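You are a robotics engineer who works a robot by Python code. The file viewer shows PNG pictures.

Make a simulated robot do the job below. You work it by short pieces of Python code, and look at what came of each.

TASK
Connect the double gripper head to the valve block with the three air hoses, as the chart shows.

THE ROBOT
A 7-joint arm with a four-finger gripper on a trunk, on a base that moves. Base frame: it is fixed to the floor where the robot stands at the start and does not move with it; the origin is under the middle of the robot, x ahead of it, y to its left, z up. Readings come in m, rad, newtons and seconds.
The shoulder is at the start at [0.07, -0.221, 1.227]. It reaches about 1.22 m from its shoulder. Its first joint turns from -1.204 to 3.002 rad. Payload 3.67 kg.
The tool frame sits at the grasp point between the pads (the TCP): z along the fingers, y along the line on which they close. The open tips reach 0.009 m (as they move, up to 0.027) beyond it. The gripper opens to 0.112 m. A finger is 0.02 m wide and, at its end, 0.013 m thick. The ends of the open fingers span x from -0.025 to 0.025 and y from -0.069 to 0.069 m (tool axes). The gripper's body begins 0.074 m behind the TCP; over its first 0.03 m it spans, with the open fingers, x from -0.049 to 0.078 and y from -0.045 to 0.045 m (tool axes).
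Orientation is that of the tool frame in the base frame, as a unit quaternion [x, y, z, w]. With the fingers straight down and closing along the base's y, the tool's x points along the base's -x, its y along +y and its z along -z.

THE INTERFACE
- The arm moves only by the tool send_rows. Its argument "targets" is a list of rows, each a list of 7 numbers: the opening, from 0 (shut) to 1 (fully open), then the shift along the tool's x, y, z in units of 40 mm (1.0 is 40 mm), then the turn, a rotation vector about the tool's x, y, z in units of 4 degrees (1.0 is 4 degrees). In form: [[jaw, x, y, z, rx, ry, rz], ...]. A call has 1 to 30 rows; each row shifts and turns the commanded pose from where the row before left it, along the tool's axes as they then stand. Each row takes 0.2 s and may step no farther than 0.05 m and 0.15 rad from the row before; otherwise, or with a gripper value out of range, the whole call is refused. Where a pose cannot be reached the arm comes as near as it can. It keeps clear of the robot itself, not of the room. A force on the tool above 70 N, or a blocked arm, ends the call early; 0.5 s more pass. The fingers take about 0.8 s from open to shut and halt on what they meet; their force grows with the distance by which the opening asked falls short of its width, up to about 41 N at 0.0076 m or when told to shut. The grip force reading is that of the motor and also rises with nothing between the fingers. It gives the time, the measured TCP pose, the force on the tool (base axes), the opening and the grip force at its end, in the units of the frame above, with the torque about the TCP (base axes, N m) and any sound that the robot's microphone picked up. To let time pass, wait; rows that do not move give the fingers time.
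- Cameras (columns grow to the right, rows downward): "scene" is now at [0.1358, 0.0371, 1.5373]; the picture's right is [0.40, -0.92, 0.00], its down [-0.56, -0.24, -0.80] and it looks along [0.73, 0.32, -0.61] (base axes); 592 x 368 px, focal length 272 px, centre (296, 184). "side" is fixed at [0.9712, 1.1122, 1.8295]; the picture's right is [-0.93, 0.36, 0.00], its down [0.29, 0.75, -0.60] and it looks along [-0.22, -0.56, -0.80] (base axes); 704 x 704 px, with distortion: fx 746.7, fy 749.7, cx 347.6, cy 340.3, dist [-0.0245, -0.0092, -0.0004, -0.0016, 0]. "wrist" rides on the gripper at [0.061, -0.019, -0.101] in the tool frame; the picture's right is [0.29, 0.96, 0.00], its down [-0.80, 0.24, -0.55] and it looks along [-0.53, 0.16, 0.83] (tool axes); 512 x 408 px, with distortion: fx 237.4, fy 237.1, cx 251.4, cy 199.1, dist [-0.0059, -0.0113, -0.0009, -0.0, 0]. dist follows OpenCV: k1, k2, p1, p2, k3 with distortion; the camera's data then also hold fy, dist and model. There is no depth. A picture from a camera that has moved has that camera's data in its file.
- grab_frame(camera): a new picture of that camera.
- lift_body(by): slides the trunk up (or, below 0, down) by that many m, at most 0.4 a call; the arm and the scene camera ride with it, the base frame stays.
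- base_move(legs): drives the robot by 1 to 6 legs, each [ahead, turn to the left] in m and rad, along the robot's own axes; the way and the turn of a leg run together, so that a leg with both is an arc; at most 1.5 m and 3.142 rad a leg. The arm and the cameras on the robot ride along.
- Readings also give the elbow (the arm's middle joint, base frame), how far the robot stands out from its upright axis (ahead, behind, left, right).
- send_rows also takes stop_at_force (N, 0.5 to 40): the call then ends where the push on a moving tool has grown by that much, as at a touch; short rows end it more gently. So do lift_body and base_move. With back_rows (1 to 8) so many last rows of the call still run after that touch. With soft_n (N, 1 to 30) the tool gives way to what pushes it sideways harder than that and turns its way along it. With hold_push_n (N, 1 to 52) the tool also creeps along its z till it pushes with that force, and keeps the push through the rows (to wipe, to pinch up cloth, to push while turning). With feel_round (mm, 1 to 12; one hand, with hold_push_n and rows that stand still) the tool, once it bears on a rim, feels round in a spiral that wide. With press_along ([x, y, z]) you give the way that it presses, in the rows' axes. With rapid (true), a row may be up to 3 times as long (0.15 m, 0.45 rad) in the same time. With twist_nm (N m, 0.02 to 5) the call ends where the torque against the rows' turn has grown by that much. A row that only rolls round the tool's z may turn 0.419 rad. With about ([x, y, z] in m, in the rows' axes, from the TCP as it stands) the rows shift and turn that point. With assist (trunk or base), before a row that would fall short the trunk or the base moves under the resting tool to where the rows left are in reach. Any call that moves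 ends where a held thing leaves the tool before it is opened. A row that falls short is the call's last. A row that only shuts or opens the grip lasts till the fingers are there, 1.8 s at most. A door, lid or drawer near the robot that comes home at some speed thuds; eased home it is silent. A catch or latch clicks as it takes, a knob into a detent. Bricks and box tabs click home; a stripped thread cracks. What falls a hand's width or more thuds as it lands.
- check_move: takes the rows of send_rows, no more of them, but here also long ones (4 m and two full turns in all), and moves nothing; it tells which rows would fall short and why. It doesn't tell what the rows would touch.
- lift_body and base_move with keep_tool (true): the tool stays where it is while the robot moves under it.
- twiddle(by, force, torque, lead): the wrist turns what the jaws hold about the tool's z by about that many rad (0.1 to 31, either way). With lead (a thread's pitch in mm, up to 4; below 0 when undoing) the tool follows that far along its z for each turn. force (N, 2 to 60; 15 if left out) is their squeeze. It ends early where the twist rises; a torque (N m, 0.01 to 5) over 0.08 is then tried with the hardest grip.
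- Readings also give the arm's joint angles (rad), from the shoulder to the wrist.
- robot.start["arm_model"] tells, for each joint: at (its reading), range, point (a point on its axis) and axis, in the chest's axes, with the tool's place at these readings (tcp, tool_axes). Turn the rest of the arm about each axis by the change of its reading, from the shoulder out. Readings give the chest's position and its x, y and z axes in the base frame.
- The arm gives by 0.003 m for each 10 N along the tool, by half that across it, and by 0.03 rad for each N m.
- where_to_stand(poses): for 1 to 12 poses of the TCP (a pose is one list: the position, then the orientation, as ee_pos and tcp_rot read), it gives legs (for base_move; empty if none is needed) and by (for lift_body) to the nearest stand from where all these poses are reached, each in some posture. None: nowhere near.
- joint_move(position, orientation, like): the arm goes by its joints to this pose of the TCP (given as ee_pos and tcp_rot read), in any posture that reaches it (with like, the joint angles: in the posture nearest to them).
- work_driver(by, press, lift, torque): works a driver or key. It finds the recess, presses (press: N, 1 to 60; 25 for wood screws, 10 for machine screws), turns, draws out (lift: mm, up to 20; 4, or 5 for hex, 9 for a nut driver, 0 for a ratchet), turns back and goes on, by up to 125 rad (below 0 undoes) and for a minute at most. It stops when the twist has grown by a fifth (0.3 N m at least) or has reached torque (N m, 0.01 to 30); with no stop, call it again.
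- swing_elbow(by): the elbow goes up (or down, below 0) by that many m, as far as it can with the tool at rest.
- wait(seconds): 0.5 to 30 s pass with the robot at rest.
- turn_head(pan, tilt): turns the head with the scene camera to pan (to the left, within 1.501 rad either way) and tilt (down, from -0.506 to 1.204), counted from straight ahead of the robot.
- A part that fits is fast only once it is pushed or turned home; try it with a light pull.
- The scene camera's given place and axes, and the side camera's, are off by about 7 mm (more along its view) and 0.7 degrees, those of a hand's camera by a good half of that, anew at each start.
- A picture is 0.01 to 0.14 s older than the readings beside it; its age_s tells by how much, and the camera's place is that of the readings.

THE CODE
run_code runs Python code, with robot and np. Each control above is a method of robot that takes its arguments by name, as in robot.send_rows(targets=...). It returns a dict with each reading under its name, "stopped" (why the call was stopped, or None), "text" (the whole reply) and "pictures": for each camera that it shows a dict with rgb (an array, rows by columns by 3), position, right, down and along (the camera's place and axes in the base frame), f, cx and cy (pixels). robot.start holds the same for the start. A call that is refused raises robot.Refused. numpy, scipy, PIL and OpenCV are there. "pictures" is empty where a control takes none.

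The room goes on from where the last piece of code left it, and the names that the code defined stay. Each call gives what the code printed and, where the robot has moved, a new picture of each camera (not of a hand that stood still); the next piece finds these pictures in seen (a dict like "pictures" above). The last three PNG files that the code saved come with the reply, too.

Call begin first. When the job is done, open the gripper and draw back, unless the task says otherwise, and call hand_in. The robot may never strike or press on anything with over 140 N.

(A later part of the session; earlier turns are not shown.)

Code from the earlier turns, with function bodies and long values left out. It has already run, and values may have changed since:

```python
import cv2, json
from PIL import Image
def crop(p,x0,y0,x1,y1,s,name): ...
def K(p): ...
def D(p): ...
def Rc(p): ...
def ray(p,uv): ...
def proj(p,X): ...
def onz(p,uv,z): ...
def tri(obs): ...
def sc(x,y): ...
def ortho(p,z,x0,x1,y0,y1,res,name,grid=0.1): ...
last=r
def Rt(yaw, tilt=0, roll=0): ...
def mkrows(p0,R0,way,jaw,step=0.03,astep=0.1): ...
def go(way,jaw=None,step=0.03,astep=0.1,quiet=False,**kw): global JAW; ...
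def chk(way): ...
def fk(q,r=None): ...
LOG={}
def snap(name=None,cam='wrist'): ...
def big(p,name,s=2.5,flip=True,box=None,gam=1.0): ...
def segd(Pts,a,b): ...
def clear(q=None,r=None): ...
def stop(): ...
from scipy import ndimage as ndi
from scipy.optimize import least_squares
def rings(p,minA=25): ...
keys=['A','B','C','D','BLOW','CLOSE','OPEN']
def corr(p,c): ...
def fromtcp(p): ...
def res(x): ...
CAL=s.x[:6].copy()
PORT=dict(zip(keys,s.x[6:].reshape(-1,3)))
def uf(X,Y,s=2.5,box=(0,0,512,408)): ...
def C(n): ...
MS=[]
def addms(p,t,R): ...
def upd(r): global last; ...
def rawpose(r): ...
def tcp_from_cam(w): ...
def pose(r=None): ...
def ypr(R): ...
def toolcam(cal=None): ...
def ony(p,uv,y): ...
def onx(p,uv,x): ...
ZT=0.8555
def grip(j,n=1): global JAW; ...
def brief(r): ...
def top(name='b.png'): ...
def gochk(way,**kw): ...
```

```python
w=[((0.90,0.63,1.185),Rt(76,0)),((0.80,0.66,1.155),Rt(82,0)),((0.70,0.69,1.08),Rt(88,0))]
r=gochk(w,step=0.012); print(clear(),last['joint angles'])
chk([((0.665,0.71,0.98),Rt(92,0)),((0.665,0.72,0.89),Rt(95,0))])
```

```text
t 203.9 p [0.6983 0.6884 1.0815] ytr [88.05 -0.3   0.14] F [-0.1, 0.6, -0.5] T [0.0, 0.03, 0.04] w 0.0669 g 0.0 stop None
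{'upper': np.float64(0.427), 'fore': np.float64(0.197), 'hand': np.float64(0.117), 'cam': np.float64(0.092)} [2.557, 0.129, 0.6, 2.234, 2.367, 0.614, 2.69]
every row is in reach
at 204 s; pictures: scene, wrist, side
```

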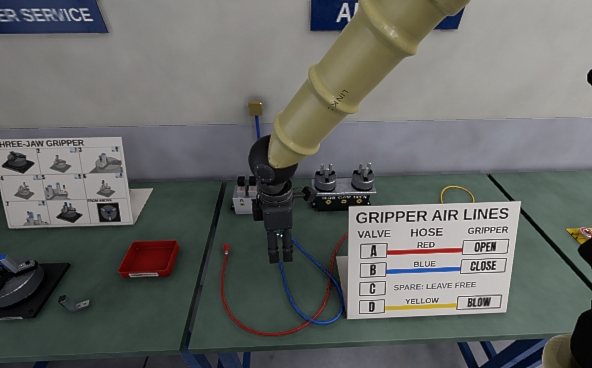

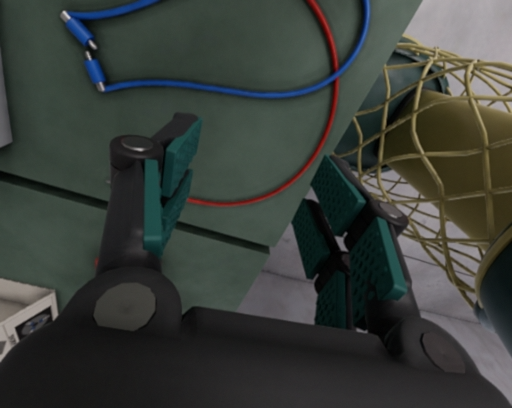

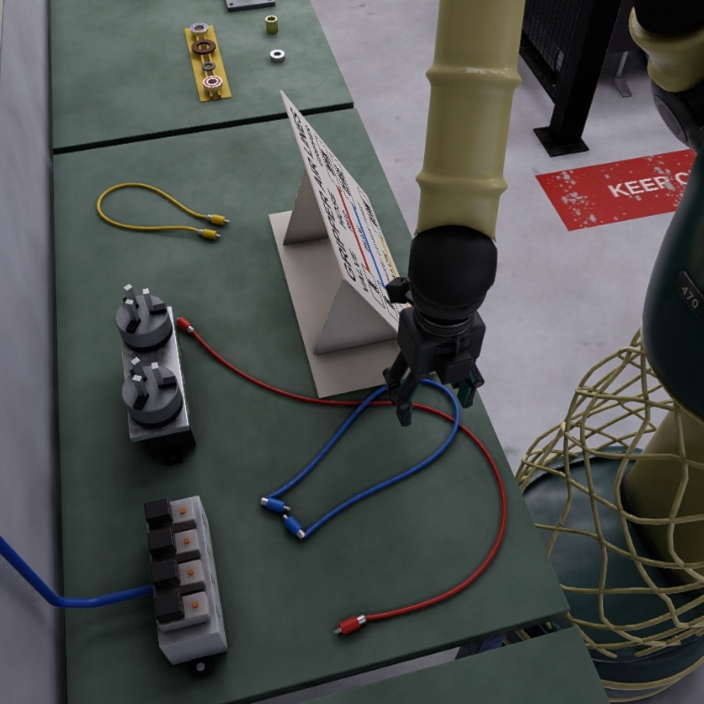

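```python
r=gochk([((0.78,0.72,1.16),Rt(88,0)),((0.84,0.68,1.18),Rt(170,0)),((0.86,0.64,1.18),Rt(250,0)),((0.90,0.56,1.12),Rt(320,0))],jaw=1.0,astep=0.13); print(clear(),last['joint angles'])
snap('j1')
r=gochk([((0.91,0.42,1.10),Rt(-10,5))]); print(clear(),last['joint angles']); snap('j2')
r=gochk([((0.91,0.32,1.08),Rt(25,5))]); print(clear(),last['joint angles']); snap('j3')
for n,f in zip(['j1','j2','j3'],'abc'): big(LOG[n],f+'.png',2.5,gam=0.7)
```

```text
t 212.5 p [0.8998 0.559  1.1199] ytr [-40.07  -0.23   0.21] F [0.0, 1.0, 0.5] T [-0.01, 0.01, 0.03] w 0.1116 g 0.0 stop None
{'upper': np.float64(0.249), 'fore': np.float64(0.2), 'hand': np.float64(0.112), 'cam': np.float64(0.116)} [1.979, 0.675, 1.182, 1.808, 1.857, 1.377, -1.457]
t 214.8 p [0.9097 0.4215 1.1014] ytr [-9.7   4.93 -0.29] F [-0.7, 1.0, 0.4] T [0.01, 0.0, 0.0] w 0.1116 g 0.0 stop None
{'upper': np.float64(0.247), 'fore': np.float64(0.174), 'hand': np.float64(0.111), 'cam': np.float64(0.09)} [1.981, 0.881, 1.14, 1.833, 1.716, 1.365, -2.142]
t 216.7 p [0.9083 0.3204 1.0789] ytr [24.8   5.19  0.05] F [-0.1, -0.4, -1.1] T [-0.03, -0.01, 0.0] w 0.1116 g 0.1 stop None
{'upper': np.float64(0.253), 'fore': np.float64(0.147), 'hand': np.float64(0.119), 'cam': np.float64(0.108)} [1.939, 1.033, 1.152, 1.773, 1.716, 1.349, -2.939]
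at 217 s; pictures: scene, wrist, side, a.png, b.png, c.png
```

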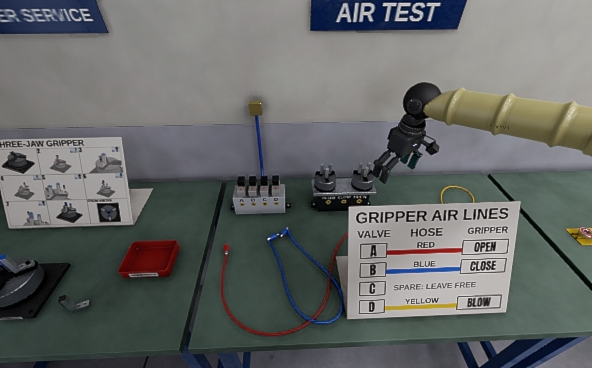

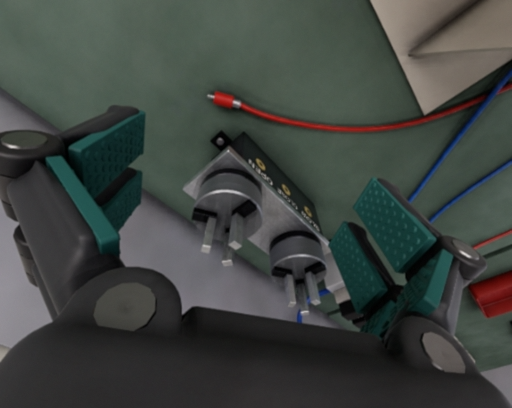

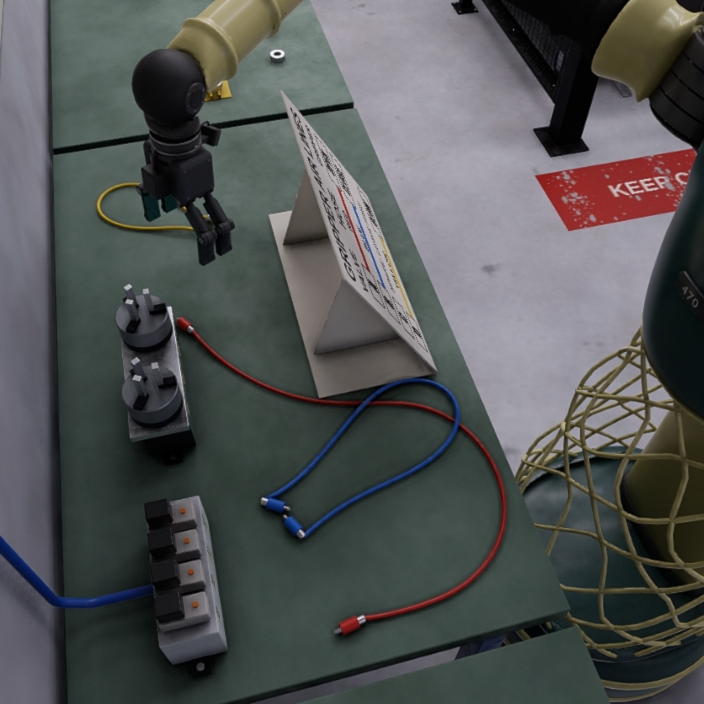

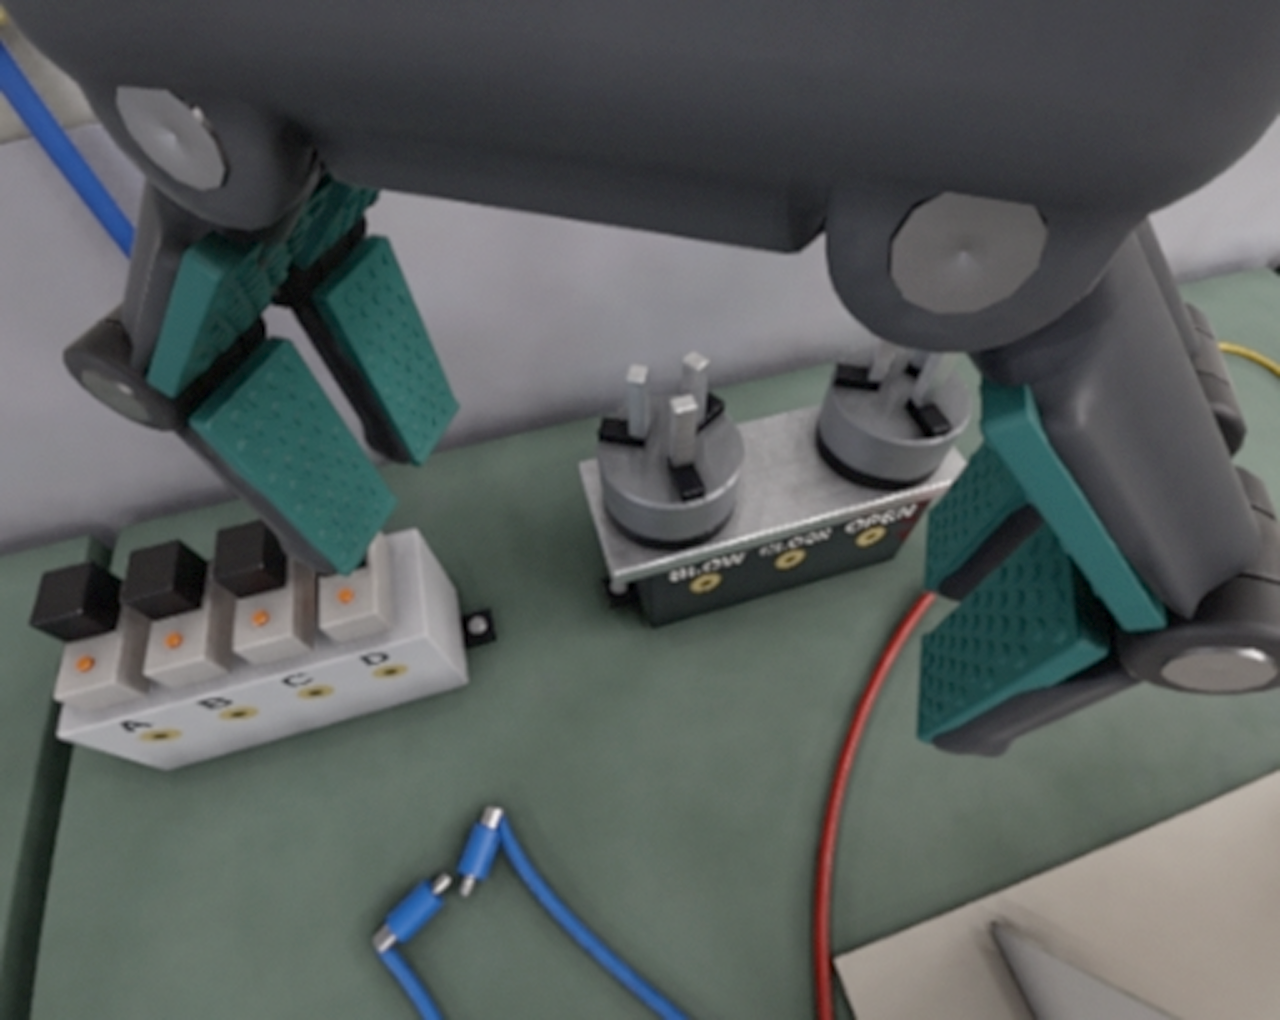

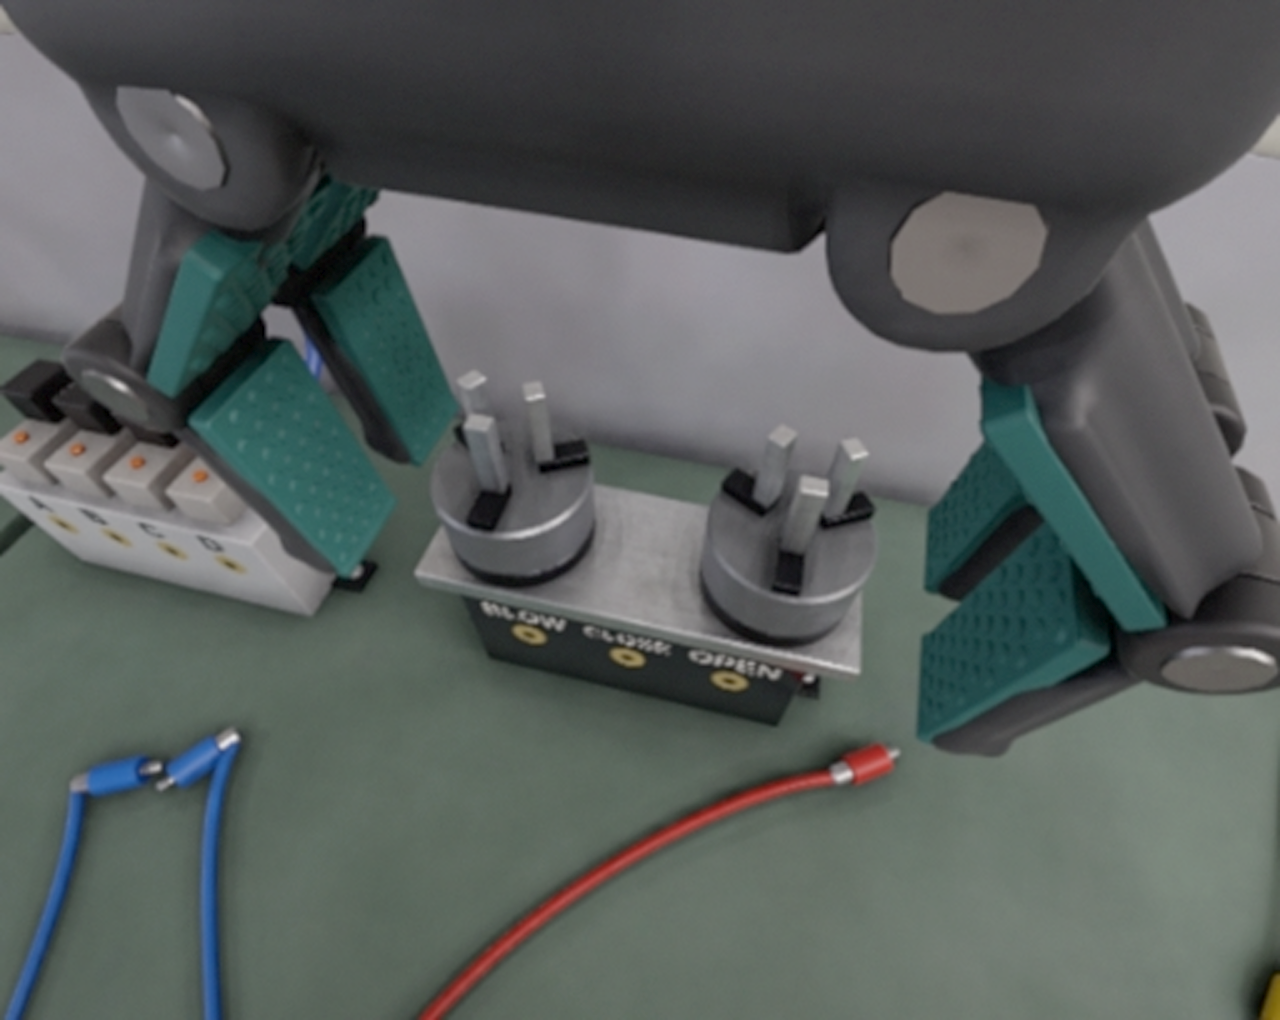

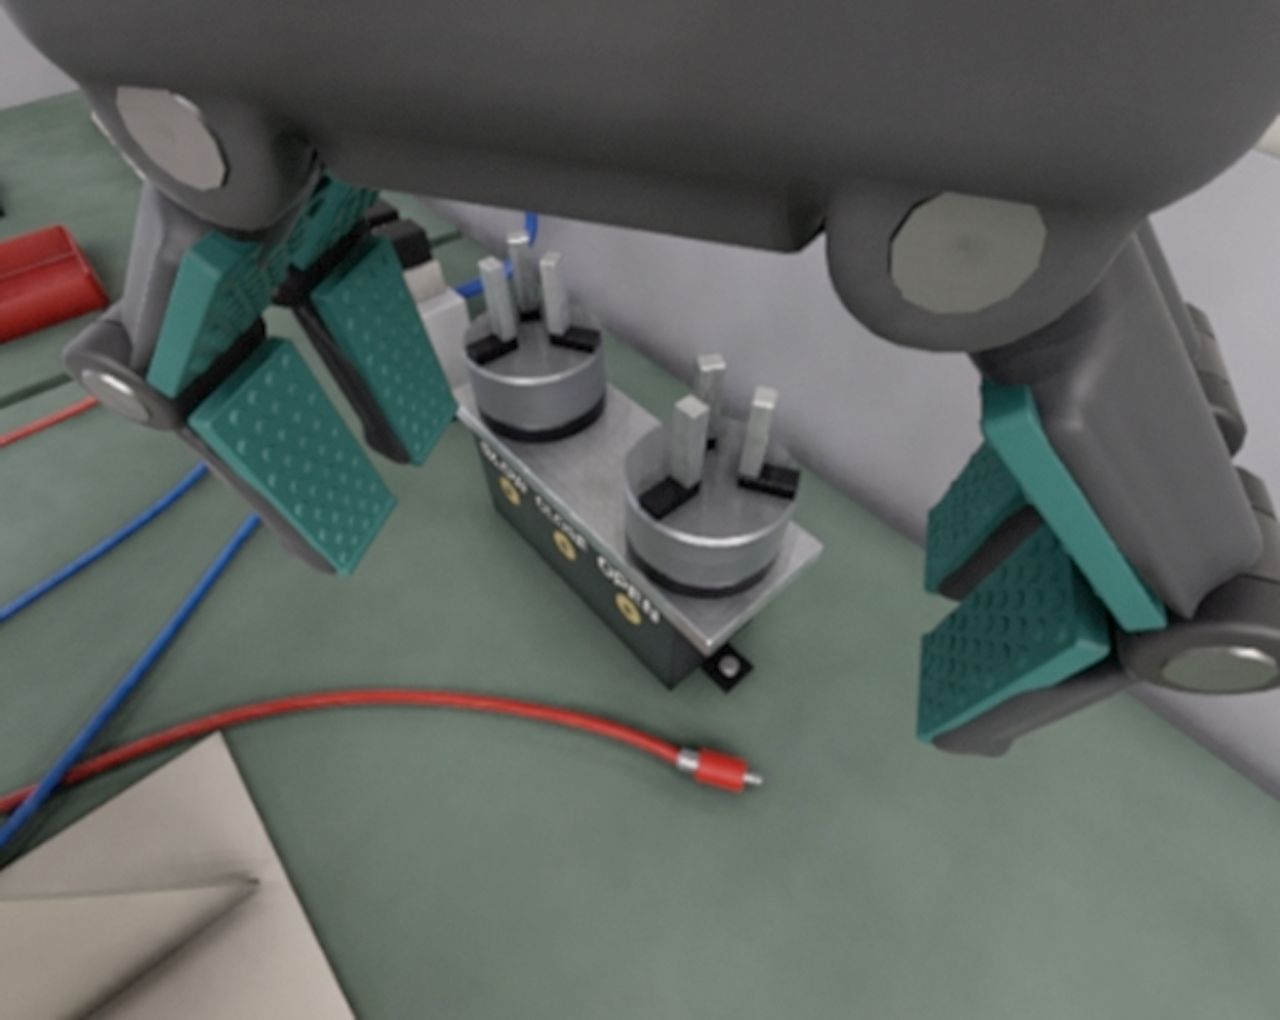

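```python
PY=-6.3
N=np.array([np.cos(np.radians(PY)),np.sin(np.radians(PY)),0]); L=np.array([-N[1],N[0],0]); Z=np.array([0,0,1.])
def rel(X,k='CLOSE'): d=X-PORT[k]; return np.array([d@N,d@L,d[2]])
for k in keys: print(k,rel(PORT[k]))
for nm,o in dict(pinL=[('j1',683,404),('j2',480,422),('j3',491,264)],pinR=[('j2',813,486),('j3',691,406)],blkL=[('j1',692,491),('j2',481,520),('j3',474,351)],blkR=[('j2',787,583),('j3',648,500)],plateR=[('j2',859,667),('j3',708,642)],plateL=[('j1',614,572),('j2',417,571)],btnD=[('j1',346,596),('j2',201,477)]).items():
    X,e=tri([(C(n),uf(a,b)) for n,a,b in o]); print(nm,X,rel(X),e)
r=gochk([((0.88,0.50,1.12),Rt(-20,0)),((0.88,0.70,1.05),Rt(-50,0))])
r=upd(robot.swing_elbow(by=0.25)); print(r['elbow'],r['joint angles'],clear())
r=gochk([((0.885,0.735,0.93),Rt(-50,0))],jaw=0.6); print(clear())
p=snap('b1'); ortho(C(p),ZT+0.008,0.85,0.96,0.66,0.78,0.0001,'a.png',0.01);
```

```text
A [ 0.0001  0.3602 -0.0008]
B [ 0.      0.3203 -0.0007]
C [ 0.0001  0.2804 -0.0008]
D [-0.      0.2406 -0.0006]
BLOW [ 0.0004  0.0554 -0.0003]
CLOSE [0. 0. 0.]
OPEN [ 0.0001 -0.055  -0.0002]
pinL [1.0034 0.4978 1.0365] [0.0232 0.0658 0.1309] [0.0001, 0.001, 0.0011]
pinR [0.9883 0.3678 1.0366] [ 0.0225 -0.065   0.131 ] [0.0008, 0.0008]
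blkL [0.9851 0.4999 0.9971] [0.0048 0.0659 0.0915] [0.0002, 0.0008, 0.0007]
blkR [0.969  0.3701 0.9999] [ 0.003  -0.0649  0.0943] [0.0009, 0.0009]
plateR [0.9613 0.3275 0.9492] [ 0.     -0.1081  0.0436] [0.0018, 0.0018]
plateL [0.986  0.5425 0.9479] [0.001  0.1083 0.0423] [0.0003, 0.0003]
btnD [1.0191 0.67   0.9614] [0.0199 0.2387 0.0558] [0.0004, 0.0004]
t 220.4 p [0.8811 0.6994 1.0484] ytr [-49.82  -0.06  -0.14] F [-0.7, 0.4, 0.3] T [-0.02, -0.03, 0.03] w 0.1116 g 0.1 stop None
[0.603, 0.5364, 1.629] [2.407, -0.07, 0.405, 1.799, 2.786, 0.663, -1.696] {'upper': np.float64(0.394), 'fore': np.float64(0.213), 'hand': np.float64(0.163), 'cam': np.float64(0.195)}
t 224.0 p [0.8842 0.7338 0.9301] ytr [-50.23   0.16  -0.01] F [1.0, 0.2, -0.2] T [0.0, 0.02, 0.0] w 0.0678 g 0.0 stop None
{'upper': np.float64(0.319), 'fore': np.float64(0.165), 'hand': np.float64(0.192), 'cam': np.float64(0.234)}
at 224 s; pictures: scene, wrist, side, a.png
```

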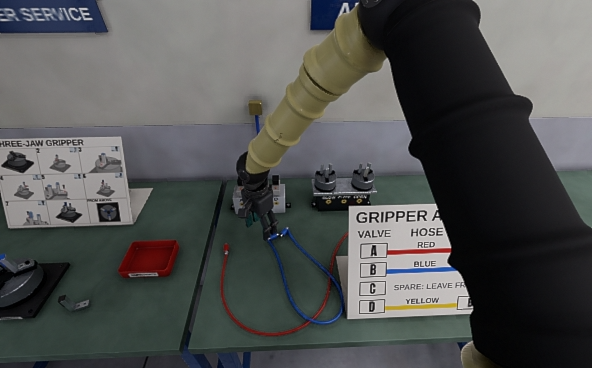

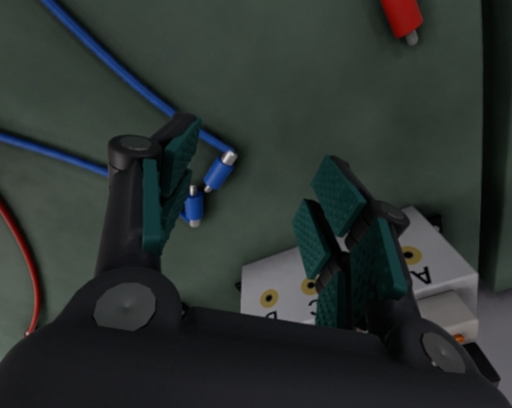

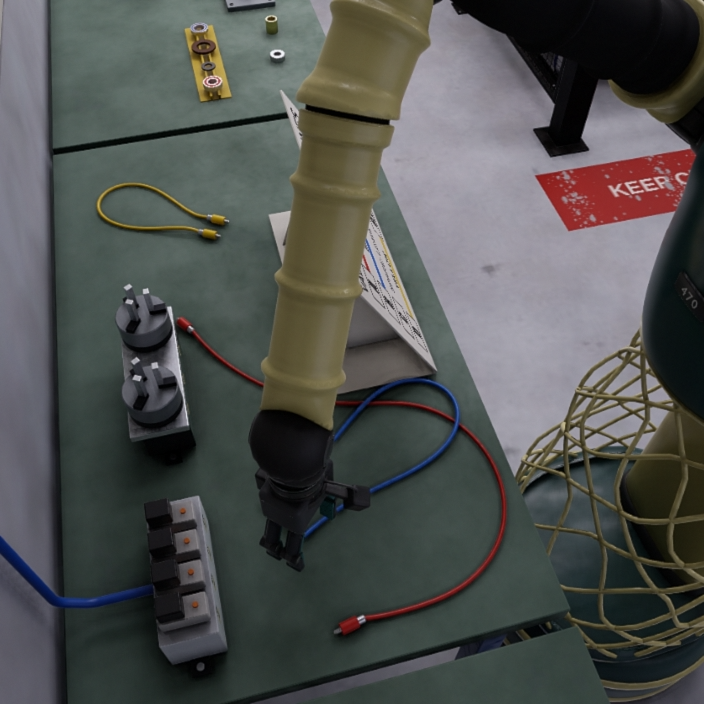

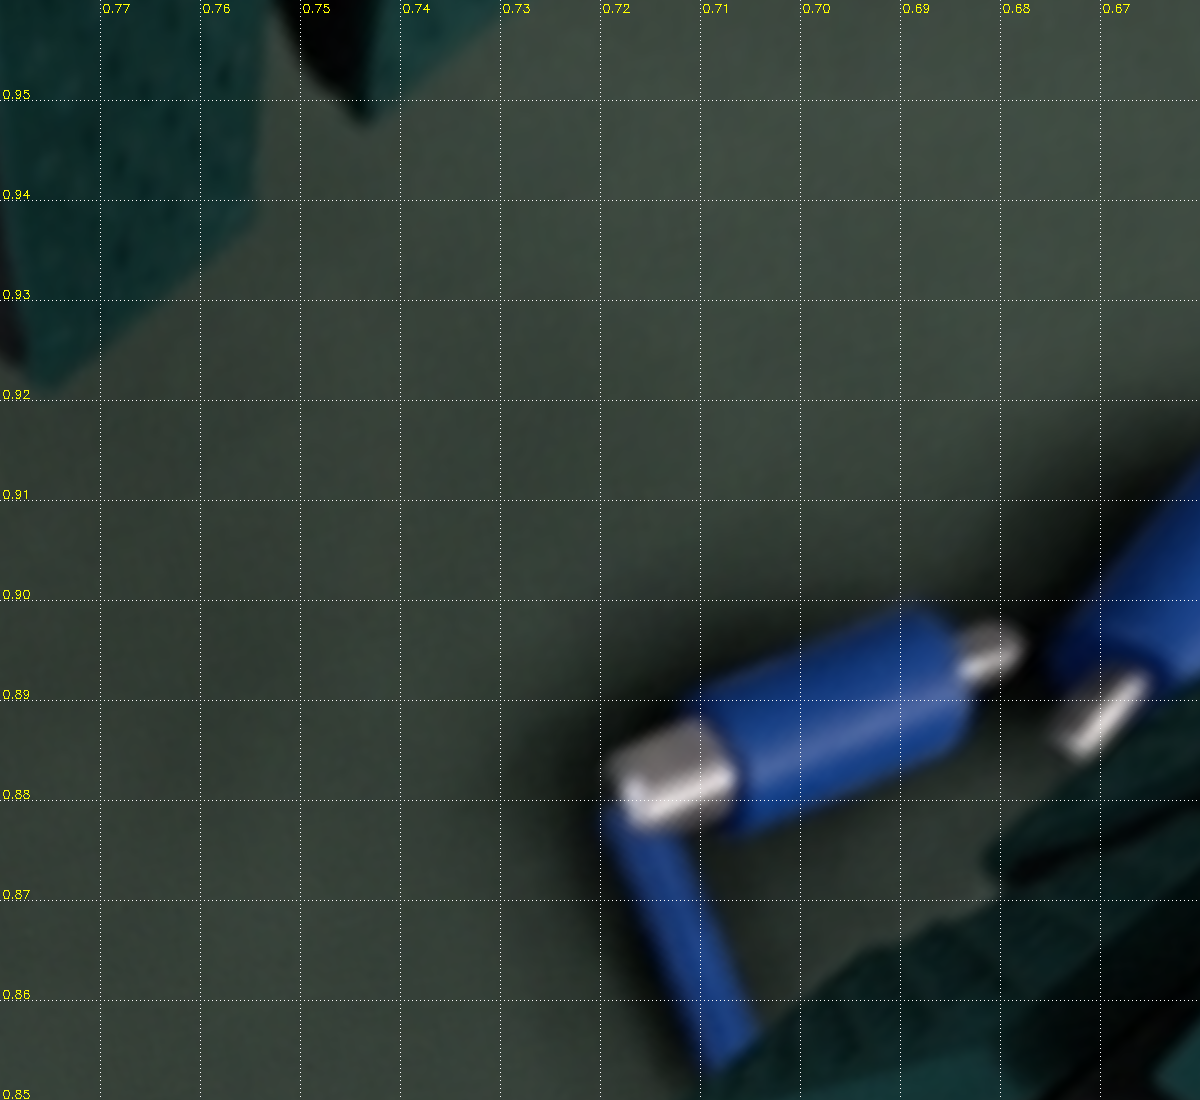

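```python
RS,LS=0.007,0.022   # sleeve radius, length
def cyl_pts(c,d,r,a,b,n=40):
    d=d/np.linalg.norm(d); u=np.cross(d,[0.3,0.2,1]);u/=np.linalg.norm(u);v=np.cross(d,u)
    t=np.linspace(0,2*np.pi,n,endpoint=False); ring=r*(np.outer(np.cos(t),u)+np.outer(np.sin(t),v))
    return c+a*d+ring,c+b*d+ring
def hull(p,c,d,r,a,b):
    A,B=cyl_pts(c,d,r,a,b); uv=proj(p,np.vstack([A,B])); return cv2.convexHull(uv.astype(np.float32))[:,0]
def colscore(im,col):
    R_,G_,B_=[im[...,i].astype(float) for i in range(3)]
    if col=='blue': return B_-np.maximum(R_,G_)
    if col=='red': return R_-np.maximum(G_,B_)
    return np.minimum(R_,G_)-B_-np.abs(R_-G_)*0
def overlay(p,c,d,name,s=10,half=45,extra=[],flip=True,gam=0.8):
    u0=proj(p,c); x0=int(np.clip(u0[0]-half,0,p['rgb'].shape[1]-2*half));y0=int(np.clip(u0[1]-half,0,p['rgb'].shape[0]-2*half))
    im=cv2.resize(np.ascontiguousarray(p['rgb'][y0:y0+2*half,x0:x0+2*half]).astype(np.uint8),None,fx=s,fy=s,interpolation=cv2.INTER_CUBIC)
    im=(255*(im/255.)**gam).astype(np.uint8)
    f=lambda uv:np.round((np.array(uv)-[x0,y0]+.5)*s-.5).astype(np.int32)
    if d is not None:
        for r_,a,b in [(RS,-LS/2,LS/2),(0.0025,LS/2,LS/2+LN),(0.0045,-LS/2-0.009,-LS/2)]:
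            cv2.polylines(im,[f(hull(p,c,d,r_,a,b))],True,(255,255,255),1)
    for X in extra: cv2.drawMarker(im,tuple(map(int,f(proj(p,X)))),(0,255,0),cv2.MARKER_CROSS,14,1)
    if flip: im=np.ascontiguousarray(im[::-1,::-1])
    if name: Image.fromarray(im).save(name)
    return im
LN=0.009
def dirv(yaw,pitch=0):
    y,t=np.radians([yaw,pitch]); return np.array([np.cos(y)*np.cos(t),np.sin(y)*np.cos(t),np.sin(t)])
def findplug(p,col,guess,yaw,rad=0.035):
    res=0.0002; z=ZT+RS
    xs=np.arange(guess[0]-rad,guess[0]+rad,res); ys=np.arange(guess[1]-rad,guess[1]+rad,res)
    XX,YY=np.meshgrid(xs,ys,indexing='ij')
    uv=proj(p,np.stack([XX,YY,np.full_like(XX,z)],-1).reshape(-1,3)).reshape(XX.shape+(2,)).astype(np.float32)
    im=cv2.remap(np.ascontiguousarray(p['rgb']).astype(np.uint8),uv[...,0],uv[...,1],cv2.INTER_CUBIC)
    sc_=colscore(im,col); m=(sc_>0.33*np.percentile(sc_,98)).astype(np.uint8)
    m=cv2.morphologyEx(m,cv2.MORPH_CLOSE,np.ones((9,9),np.uint8))
    o=cv2.morphologyEx(m,cv2.MORPH_OPEN,cv2.getStructuringElement(cv2.MORPH_ELLIPSE,(49,49)))
    Lb,n=ndi.label(o); cs=ndi.center_of_mass(o,Lb,range(1,n+1)); i=int(np.argmin([np.hypot(a-len(xs)/2,b-len(ys)/2) for a,b in cs]))
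    reg=cv2.dilate((Lb==i+1).astype(np.uint8),cv2.getStructuringElement(cv2.MORPH_ELLIPSE,(19,19)))&m
    h=cv2.convexHull(np.argwhere(reg).astype(np.int32))[:,0]; H=np.zeros_like(m); cv2.fillPoly(H,[h[:,::-1].copy()],1)
    o_=p['position']
    def sil(x):
        c=np.array([x[0],x[1],z]);A,B=cyl_pts(c,dirv(x[2]),x[3],-x[4]/2,x[4]/2);Q=np.vstack([A,B]);Q=o_+(Q-o_)*((z-o_[2])/(Q[:,2]-o_[2]))[:,None]
        return cv2.convexHull(((Q[:,:2]-[xs[0],ys[0]])/res).astype(np.float32))
    cont=cv2.findContours(H,cv2.RETR_EXTERNAL,cv2.CHAIN_APPROX_NONE)[0][0][::3,0,::-1].astype(float)
    def f(x):
        x=x*[1e-3,1e-3,1,1e-3,1e-3]; s_=sil(x); return np.array([cv2.pointPolygonTest(s_,(float(a),float(b)),True) for a,b in cont])
    c0=np.array(cs[i])*res+[xs[0],ys[0]]
    s=least_squares(f,[c0[0]*1e3,c0[1]*1e3,yaw,RS*1e3,LS*1e3],diff_step=None,x_scale=[1,1,5,1,1],loss='soft_l1',jac=lambda x:np.array([(f(x+e)-f(x-e))/(2*e.sum()) for e in np.diag([.05,.05,.2,.05,.05])]).T)
    print('plug',s.x,'rms',np.sqrt(np.mean(s.fun**2))*res*1e3)
    return np.array([s.x[0]/1e3,s.x[1]/1e3,z]),s.x[2]
c,yw=findplug(C('b1'),'blue',(0.888,0.697),-68); overlay(C('b1'),c,dirv(yw),'a.png')
c2,yw2=findplug(C('r1'),'red',(0.92,0.282),-62); overlay(C('r1'),c2,dirv(yw2),'b.png')
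c2,yw2=findplug(C('r2'),'red',(0.92,0.282),-62); overlay(C('r2'),c2,dirv(yw2),'c.png')
```

```text
plug [888.4531 696.3812 -68.2449   7.6766  20.2804] rms 0.2358181756669176
plug [921.1557 281.9826 -63.0503   7.6506  24.1812] rms 0.21324352768147917
plug [918.5499 279.9904 -63.4244   7.5272  20.46  ] rms 0.31442078398983697
at 224 s; pictures: a.png, b.png, c.png
```

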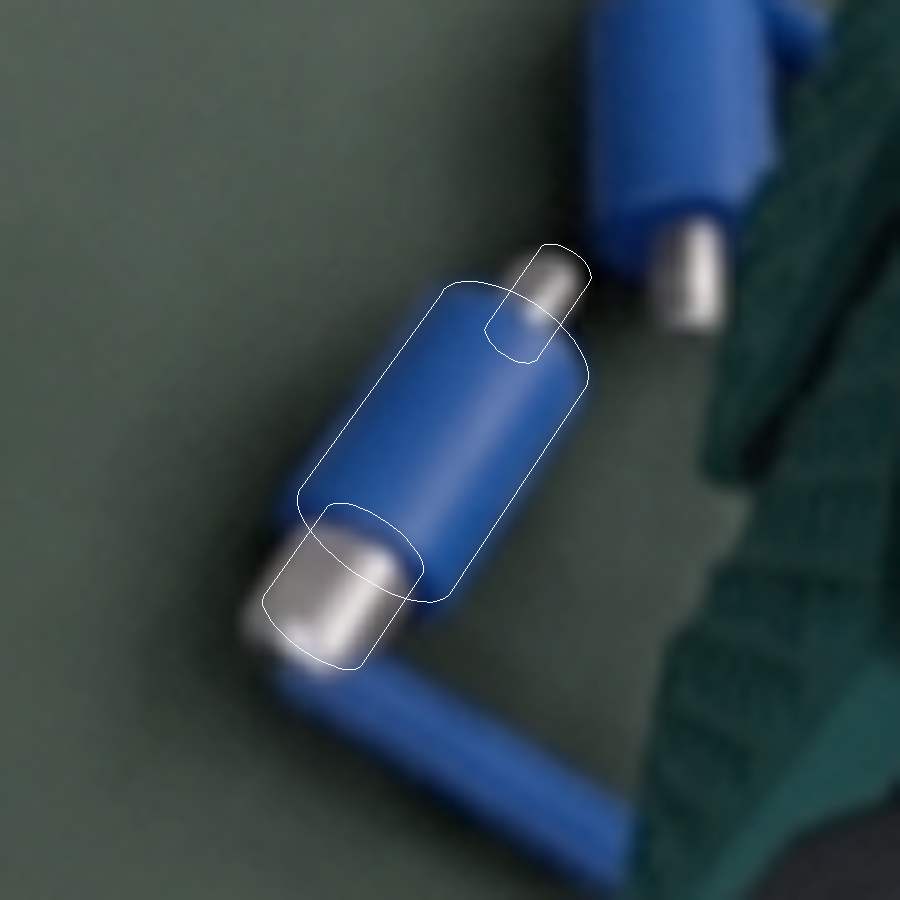

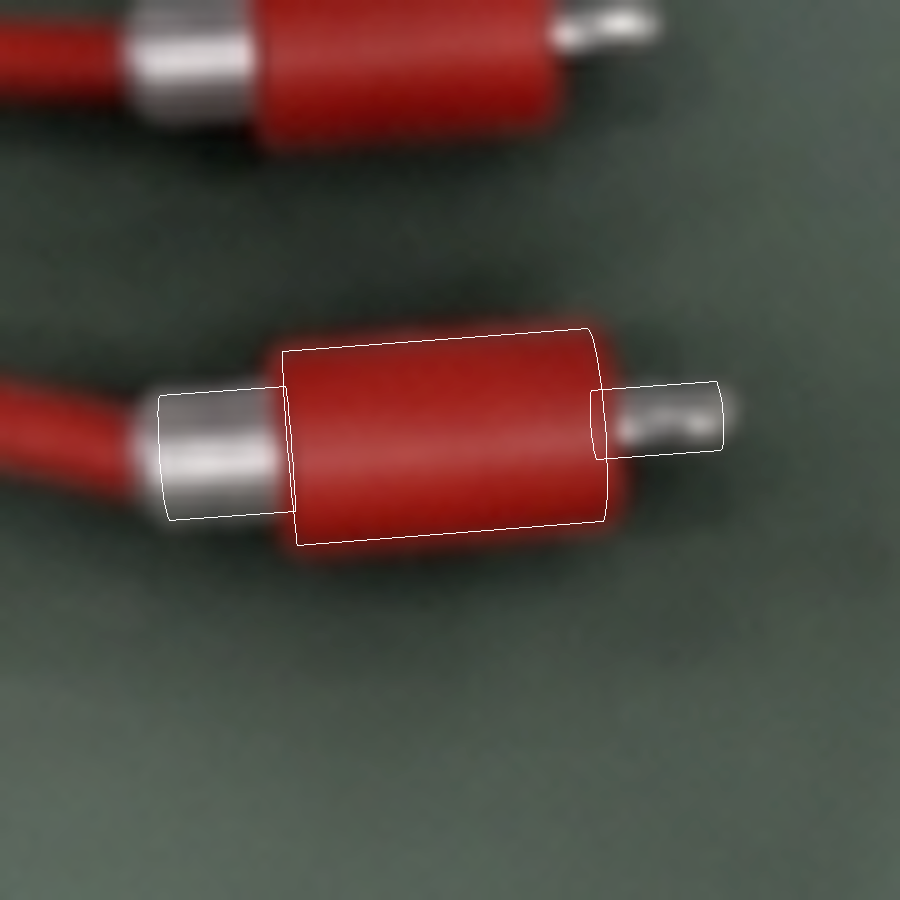

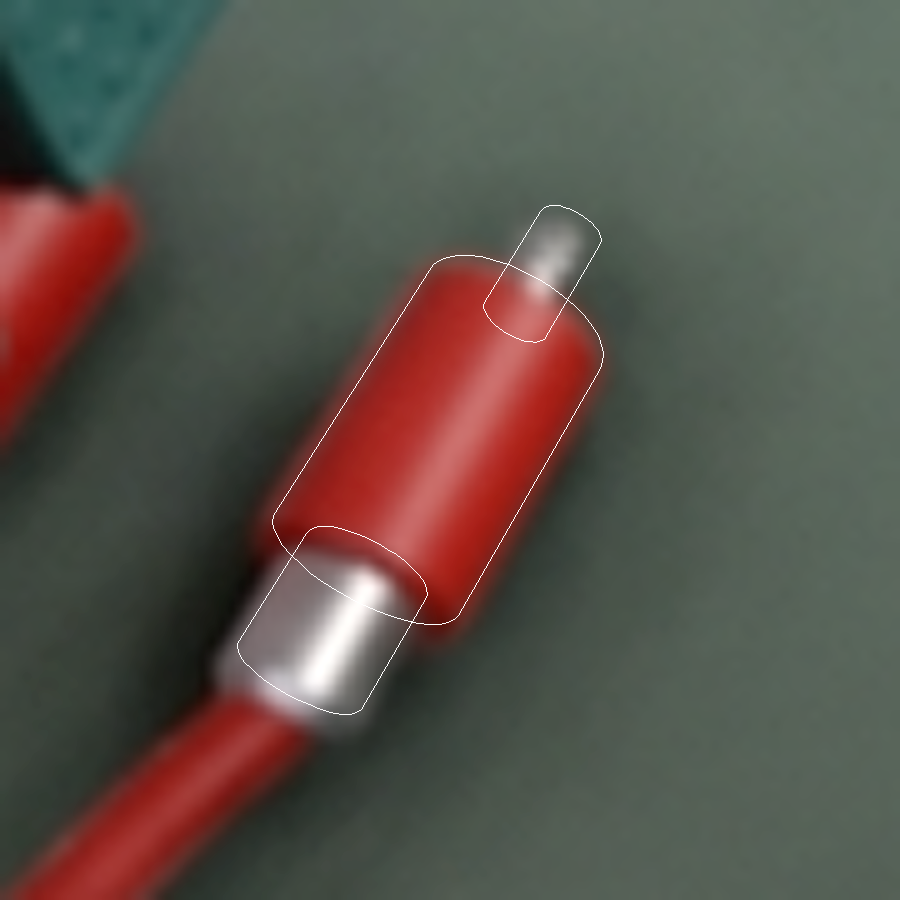

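```python
RS,LS,LN=0.0075,0.024,0.0085
def findplug(p,col,guess,yaw,rad=0.035):
    res=0.0002; z=ZT+RS
    xs=np.arange(guess[0]-rad,guess[0]+rad,res); ys=np.arange(guess[1]-rad,guess[1]+rad,res)
    XX,YY=np.meshgrid(xs,ys,indexing='ij')
    uv=proj(p,np.stack([XX,YY,np.full_like(XX,z)],-1).reshape(-1,3)).reshape(XX.shape+(2,)).astype(np.float32)
    im=cv2.remap(np.ascontiguousarray(p['rgb']).astype(np.uint8),uv[...,0],uv[...,1],cv2.INTER_CUBIC)
    sc_=colscore(im,col); m=(sc_>0.33*np.percentile(sc_,98)).astype(np.uint8)
    m=cv2.morphologyEx(m,cv2.MORPH_CLOSE,np.ones((9,9),np.uint8))
    o=cv2.morphologyEx(m,cv2.MORPH_OPEN,cv2.getStructuringElement(cv2.MORPH_ELLIPSE,(49,49)))
    Lb,n=ndi.label(o); cs=ndi.center_of_mass(o,Lb,range(1,n+1)); i=int(np.argmin([np.hypot(a-len(xs)/2,b-len(ys)/2) for a,b in cs]))
    reg=cv2.dilate((Lb==i+1).astype(np.uint8),cv2.getStructuringElement(cv2.MORPH_ELLIPSE,(29,29)))&m
    o_=p['position']
    def sil(x):
        c=np.array([x[0],x[1],z]);A,B=cyl_pts(c,dirv(x[2]),x[3],-LS/2,LS/2);Q=np.vstack([A,B]);Q=o_+(Q-o_)*((z-o_[2])/(Q[:,2]-o_[2]))[:,None]
        return cv2.convexHull(((Q[:,:2]-[xs[0],ys[0]])/res).astype(np.float32))
    cont=max(cv2.findContours(reg,cv2.RETR_EXTERNAL,cv2.CHAIN_APPROX_NONE)[0],key=len)[::3,0,::-1].astype(float)
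    c0=np.array(cs[i])*res+[xs[0],ys[0]]
    W=cont*res+[xs[0],ys[0]]-c0; d=dirv(yaw)[:2]; al=W@d; la=W@[-d[1],d[0]]
    cont=cont[~((al<-0.004)&(np.abs(la)<0.0062))]
    def f(x):
        x=x*[1e-3,1e-3,1,1e-3]; s_=sil(x); return np.array([cv2.pointPolygonTest(s_,(float(a),float(b)),True) for a,b in cont])
    s=least_squares(f,[c0[0]*1e3,c0[1]*1e3,yaw,RS*1e3],x_scale=[1,1,5,1],loss='soft_l1',jac=lambda x:np.array([(f(x+e)-f(x-e))/(2*e.sum()) for e in np.diag([.05,.05,.2,.05])]).T)
    print('plug',s.x,'rms',np.sqrt(np.mean(s.fun**2))*res*1e3)
    return np.array([s.x[0]/1e3,s.x[1]/1e3,z]),s.x[2]
findplug(C('r1'),'red',(0.92,0.282),-62);findplug(C('r2'),'red',(0.92,0.282),-62)
c,yw=findplug(C('b1'),'blue',(0.888,0.697),-68)
TILT=4.0; XC=-0.0215
def grasp_pose(c,yw,tilt=TILT,xc=XC,clr=0.0008):
    R=Rt(yw,tilt)
    ztcp=ZT+clr-(R@np.array([0.025,0,0.0215]))[2]
    # plug centre in tool: x=xc, z from height
    zt=(c[2]-ztcp-R[2,0]*xc)/R[2,2]
    return c-R@np.array([xc,0,zt]),R,np.array([xc,0,zt])
gp,gR,ct=grasp_pose(c,yw); print(gp,ct)
r=gochk([(gp+[0,0,0.03],gR)],jaw=0.27)
p=snap('b2'); c,yw=findplug(C(p),'blue',c,yw); overlay(C(p),c,dirv(yw),'a.png')
```

```text
plug [920.8135 281.862  -62.8289   7.5669] rms 0.21877401776770183
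plug [917.3234 281.744  -63.3197   7.4029] rms 0.33440909633496374
plug [887.5321 698.3996 -68.0474   7.5195] rms 0.2352963386661839
[0.879  0.7195 0.8795] [-0.0215  0.      0.018 ]
t 225.3 p [0.8787 0.7181 0.9105] ytr [-67.84   4.06   0.13] F [0.1, 0.2, 0.0] T [0.0, 0.02, -0.02] w 0.0303 g 0.1 stop None
plug [886.8426 697.2605 -67.7498   7.5906] rms 0.2167536374101165
at 225 s; pictures: scene, wrist, side, a.png
```

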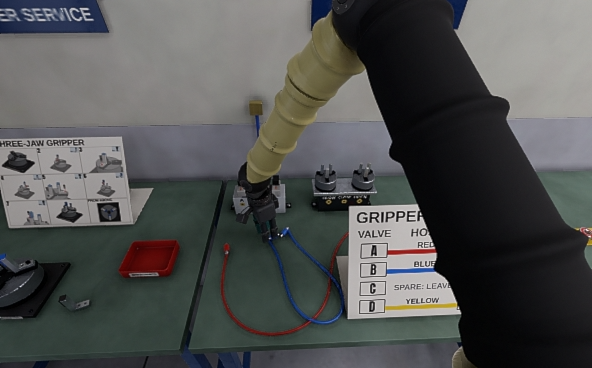

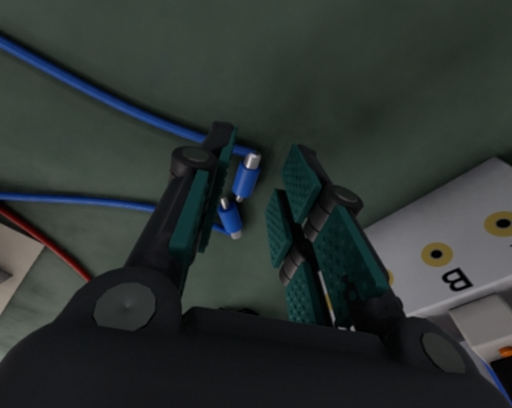

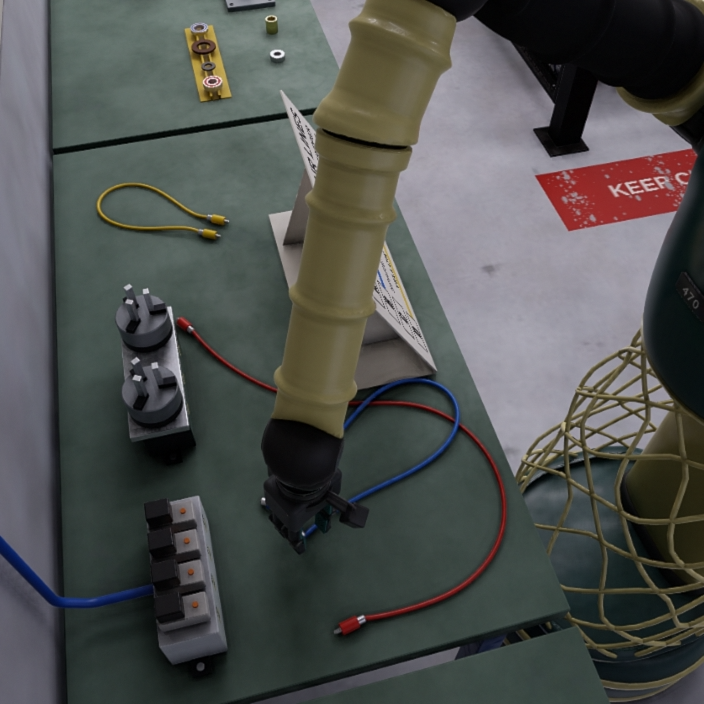

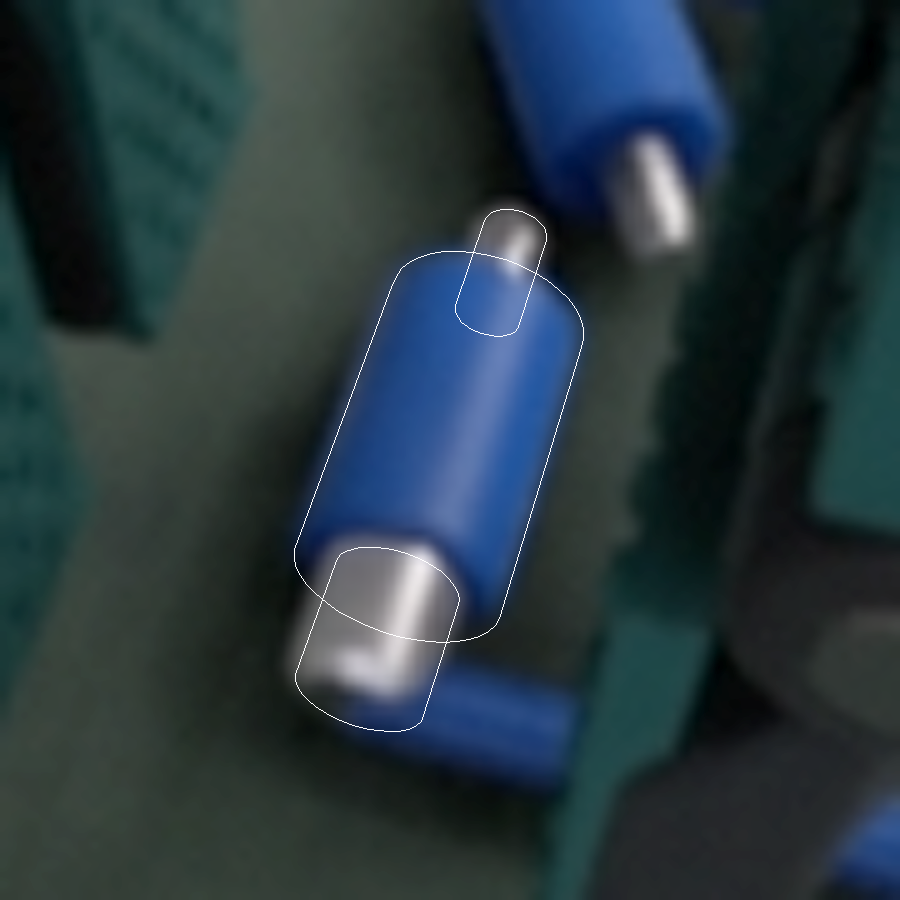

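```python
def ringfit(p,X,rad=0.009):
    # subpixel centre of a brass ring by matching its projected outline; returns pixel of the 3D centre
    t=np.linspace(0,2*np.pi,48,endpoint=False)
    P3=X+rad*(np.outer(np.cos(t),L)+np.outer(np.sin(t),Z))
    if ((P3-p['position'])@p['along']).min()<0.03: return None
    uv=proj(p,P3); c0=proj(p,X); H,W=p['rgb'].shape[:2]
    if uv.min()<3 or uv[:,0].max()>W-4 or uv[:,1].max()>H-4: return None
    (ex,ey),(a,b),_=cv2.fitEllipse(uv.astype(np.float32))
    if '_r' not in p: p['_r']=rings(p,15)
    for x,y,aa,bb in p['_r']:
        if np.hypot(x-ex,y-ey)<6 and abs(aa/a-1)<0.25 and abs(bb/b-1)<0.15: return np.array([x-ex,y-ey])+c0,(aa/a,bb/b)
    return None
def collect():
    O=[]
    for n in LOG:
        if LOG[n]['rgb'].shape[0]!=408: continue
        if '_r' not in LOG[n]: LOG[n]['_r']=rings(LOG[n],15)
        p=C(n)
        for k in keys:
            f=ringfit(p,PORT[k])
            if f: O.append((n,k,f[0],f[1]))
    return O
O=collect(); print(len(O),np.mean([o[3] for o in O],0))
def calib(O,extra=True,verbose=True):
    def res(x):
        X=dict(zip(keys,x[6:].reshape(-1,3)));o=[]
        for n,k,uv,_ in O: o+=list(proj(corr(LOG[n],x[:6]),X[k])-uv)
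        return np.r_[o,x[:3]/0.004*0.25,x[3:6]/0.007*0.25]
    s=least_squares(res,np.r_[CAL,np.ravel([PORT[k] for k in keys])],loss='soft_l1',f_scale=0.4)
    if verbose:
        print('rms',np.sqrt(np.mean(s.fun[:-6]**2)),s.x[:6]); print(s.x[6:].reshape(-1,3))
        cov=np.linalg.inv(s.jac.T@s.jac)*0.25**2; print(np.sqrt(np.diag(cov))[:9])
        for n in dict.fromkeys(o[0] for o in O): print(n,[(o[1],np.round(s.fun[2*i:2*i+2],1).tolist()) for i,o in enumerate(O) if o[0]==n])
    return s
s=calib(O)
```

```text
45 [0.9705 0.9652]
rms 0.35693490441432735 [-0.0013 -0.0021  0.0005  0.0017  0.0042  0.0036]
[[1.0125 0.7939 0.9014]
 [1.0079 0.7541 0.9016]
 [1.0035 0.7147 0.9016]
 [0.9993 0.6751 0.9014]
 [0.979  0.4908 0.9019]
 [0.973  0.4359 0.902 ]
 [0.9662 0.3813 0.9019]]
[0.0003 0.0006 0.0006 0.001  0.0009 0.0008 0.0003 0.0002 0.0007]
v1 [('A', [0.1, -0.1]), ('B', [0.2, -0.1]), ('C', [0.4, -0.1]), ('D', [0.7, -0.1]), ('BLOW', [0.6, 0.2])]
v1b [('A', [-0.2, 0.3]), ('B', [-0.3, 0.3]), ('C', [-0.1, 0.3]), ('D', [-0.0, 0.3]), ('BLOW', [-1.0, 0.6])]
v2 [('A', [-0.0, -0.1]), ('B', [-0.3, -0.1]), ('C', [-0.1, -0.2]), ('D', [-0.2, -0.4])]
v3 [('A', [-0.0, -0.2]), ('B', [-0.1, -0.1]), ('C', [0.2, 0.0]), ('D', [0.6, -0.3])]
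v4 [('A', [-0.0, 0.2]), ('B', [0.0, 0.3]), ('C', [0.3, 0.6]), ('D', [0.3, 0.6])]
g1 [('C', [-0.1, -0.7]), ('D', [-0.1, -0.8]), ('BLOW', [-0.1, -0.2]), ('CLOSE', [-0.1, -0.2]), ('OPEN', [-0.7, -0.0])]
g2 [('BLOW', [0.1, -0.3]), ('CLOSE', [0.2, -0.1]), ('OPEN', [0.4, -0.7])]
g3 [('BLOW', [-0.3, 0.3]), ('CLOSE', [-0.4, 0.7]), ('OPEN', [0.0, 0.6])]
r1 [('OPEN', [-0.4, 0.3])]
h1 [('OPEN', [0.4, 0.1])]
h2 [('C', [0.1, 0.4]), ('D', [0.2, 0.3])]
j1 [('BLOW', [0.1, -0.2]), ('CLOSE', [0.1, -0.0]), ('OPEN', [-0.1, -0.3])]
j2 [('BLOW', [0.0, -0.5]), ('CLOSE', [-0.1, -0.3]), ('OPEN', [-0.2, -0.8])]
b1 [('D', [-0.8, 0.6])]
b2 [('B', [0.2, -0.2])]
at 225 s; pictures: none, as the robot has not moved
```

```python
FC=[(343,575,.025,1,0),(396,498,.005,1,0),(418,463,-.005,1,0),(458,405,-.025,1,0),(922,742,.025,-1,0),(923,636,.005,-1,0),(928,590,-.005,-1,0),(931,512,-.025,-1,0),
    (573,668,.025,1,1),(604,592,.005,1,1),(620,552,-.005,1,1),(642,490,-.025,1,1),(657,690,.025,-1,1)]
def calib2(O):
    vs=list(dict.fromkeys(o[0] for o in O))
    def res(x):
        X=dict(zip(keys,x[6:27].reshape(-1,3)));o=[];fz=x[27:31];nu=x[31:].reshape(-1,6)
        cams={n:corr(LOG[n],x[:6]+nu[i]) for i,n in enumerate(vs)}
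        for n,k,uv,_ in O: o+=list((proj(cams[n],X[k])-uv)/0.15)
        TC=toolcam(x[:6])
        for a,b,xx,sg,j in FC: o+=list((proj(TC,[xx,sg*fz[j],fz[2+j]])-uf(a,b))/1.0)
        return np.r_[o,x[:3]/0.004,x[3:6]/0.007,(fz-[0.056,0.0085,0.005,0.021])/[0.001,0.0005,0.004,0.002],(nu/np.r_[[0.0004]*3,[0.0007]*3]).ravel()]
    s=least_squares(res,np.r_[CAL,np.ravel([PORT[k] for k in keys]),0.056,0.0085,0.003,0.021,np.zeros(6*len(vs))],x_scale=1e-3)
    print('chi',np.sqrt(np.mean(s.fun**2)),s.x[:6],s.x[27:31]); print(s.x[6:27].reshape(-1,3))
    print(np.sqrt(np.diag(np.linalg.inv(s.jac.T@s.jac)))[:9]); return s
s=calib2(O); print(np.mean(MS,0),len(MS))
CAL=s.x[:6].copy(); PORT=dict(zip(keys,s.x[6:27].reshape(-1,3)))
findplug(C('r1'),'red',(0.92,0.282),-62);findplug(C('r2'),'red',(0.92,0.282),-62)
findplug(C('b1'),'blue',(0.888,0.697),-68);findplug(C('b2'),'blue',(0.888,0.697),-68)
print('corner',tri([(C('r1'),uf(523,376)),(C('g3'),uf(633,435,2)),(C('r2'),uf(231,580))]))
print('valve corner',tri([(C('v1'),uf(845,727)),(C('v4'),uf(630,487,2)),(C('v3'),uf(719,396,2))]))
```

```text
chi 0.48850784570814315 [-0.0013 -0.0007 -0.0007  0.0034  0.0026  0.0026] [0.0567 0.0089 0.0046 0.0217]
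[[1.0127 0.7939 0.9026]
 [1.0082 0.7541 0.9027]
 [1.0038 0.7144 0.9027]
 [0.9993 0.6747 0.9028]
 [0.9787 0.4905 0.9034]
 [0.9724 0.4357 0.9035]
 [0.9663 0.381  0.9034]]
[0.0002 0.0006 0.0007 0.0012 0.0013 0.0009 0.0005 0.0003 0.0009]
[ 0.0613 -0.0179 -0.1015 -0.504  -0.3749  1.2399] 11
plug [919.0245 282.2839 -63.1565   7.5192] rms 0.22530162989196567
plug [916.7483 283.2887 -63.3916   7.3399] rms 0.3507389022385256
plug [886.9254 700.258  -68.4296   7.4712] rms 0.18861958581852653
plug [886.7138 699.172  -67.9192   7.4952] rms 0.20778226681573245
corner (array([0.9631, 0.3471, 0.8551]), [0.0008, 0.0008, 0.0016])
valve corner (array([0.9961, 0.6439, 0.8547]), [0.001, 0.0004, 0.0007])
at 225 s; pictures: none, as the robot has not moved
```

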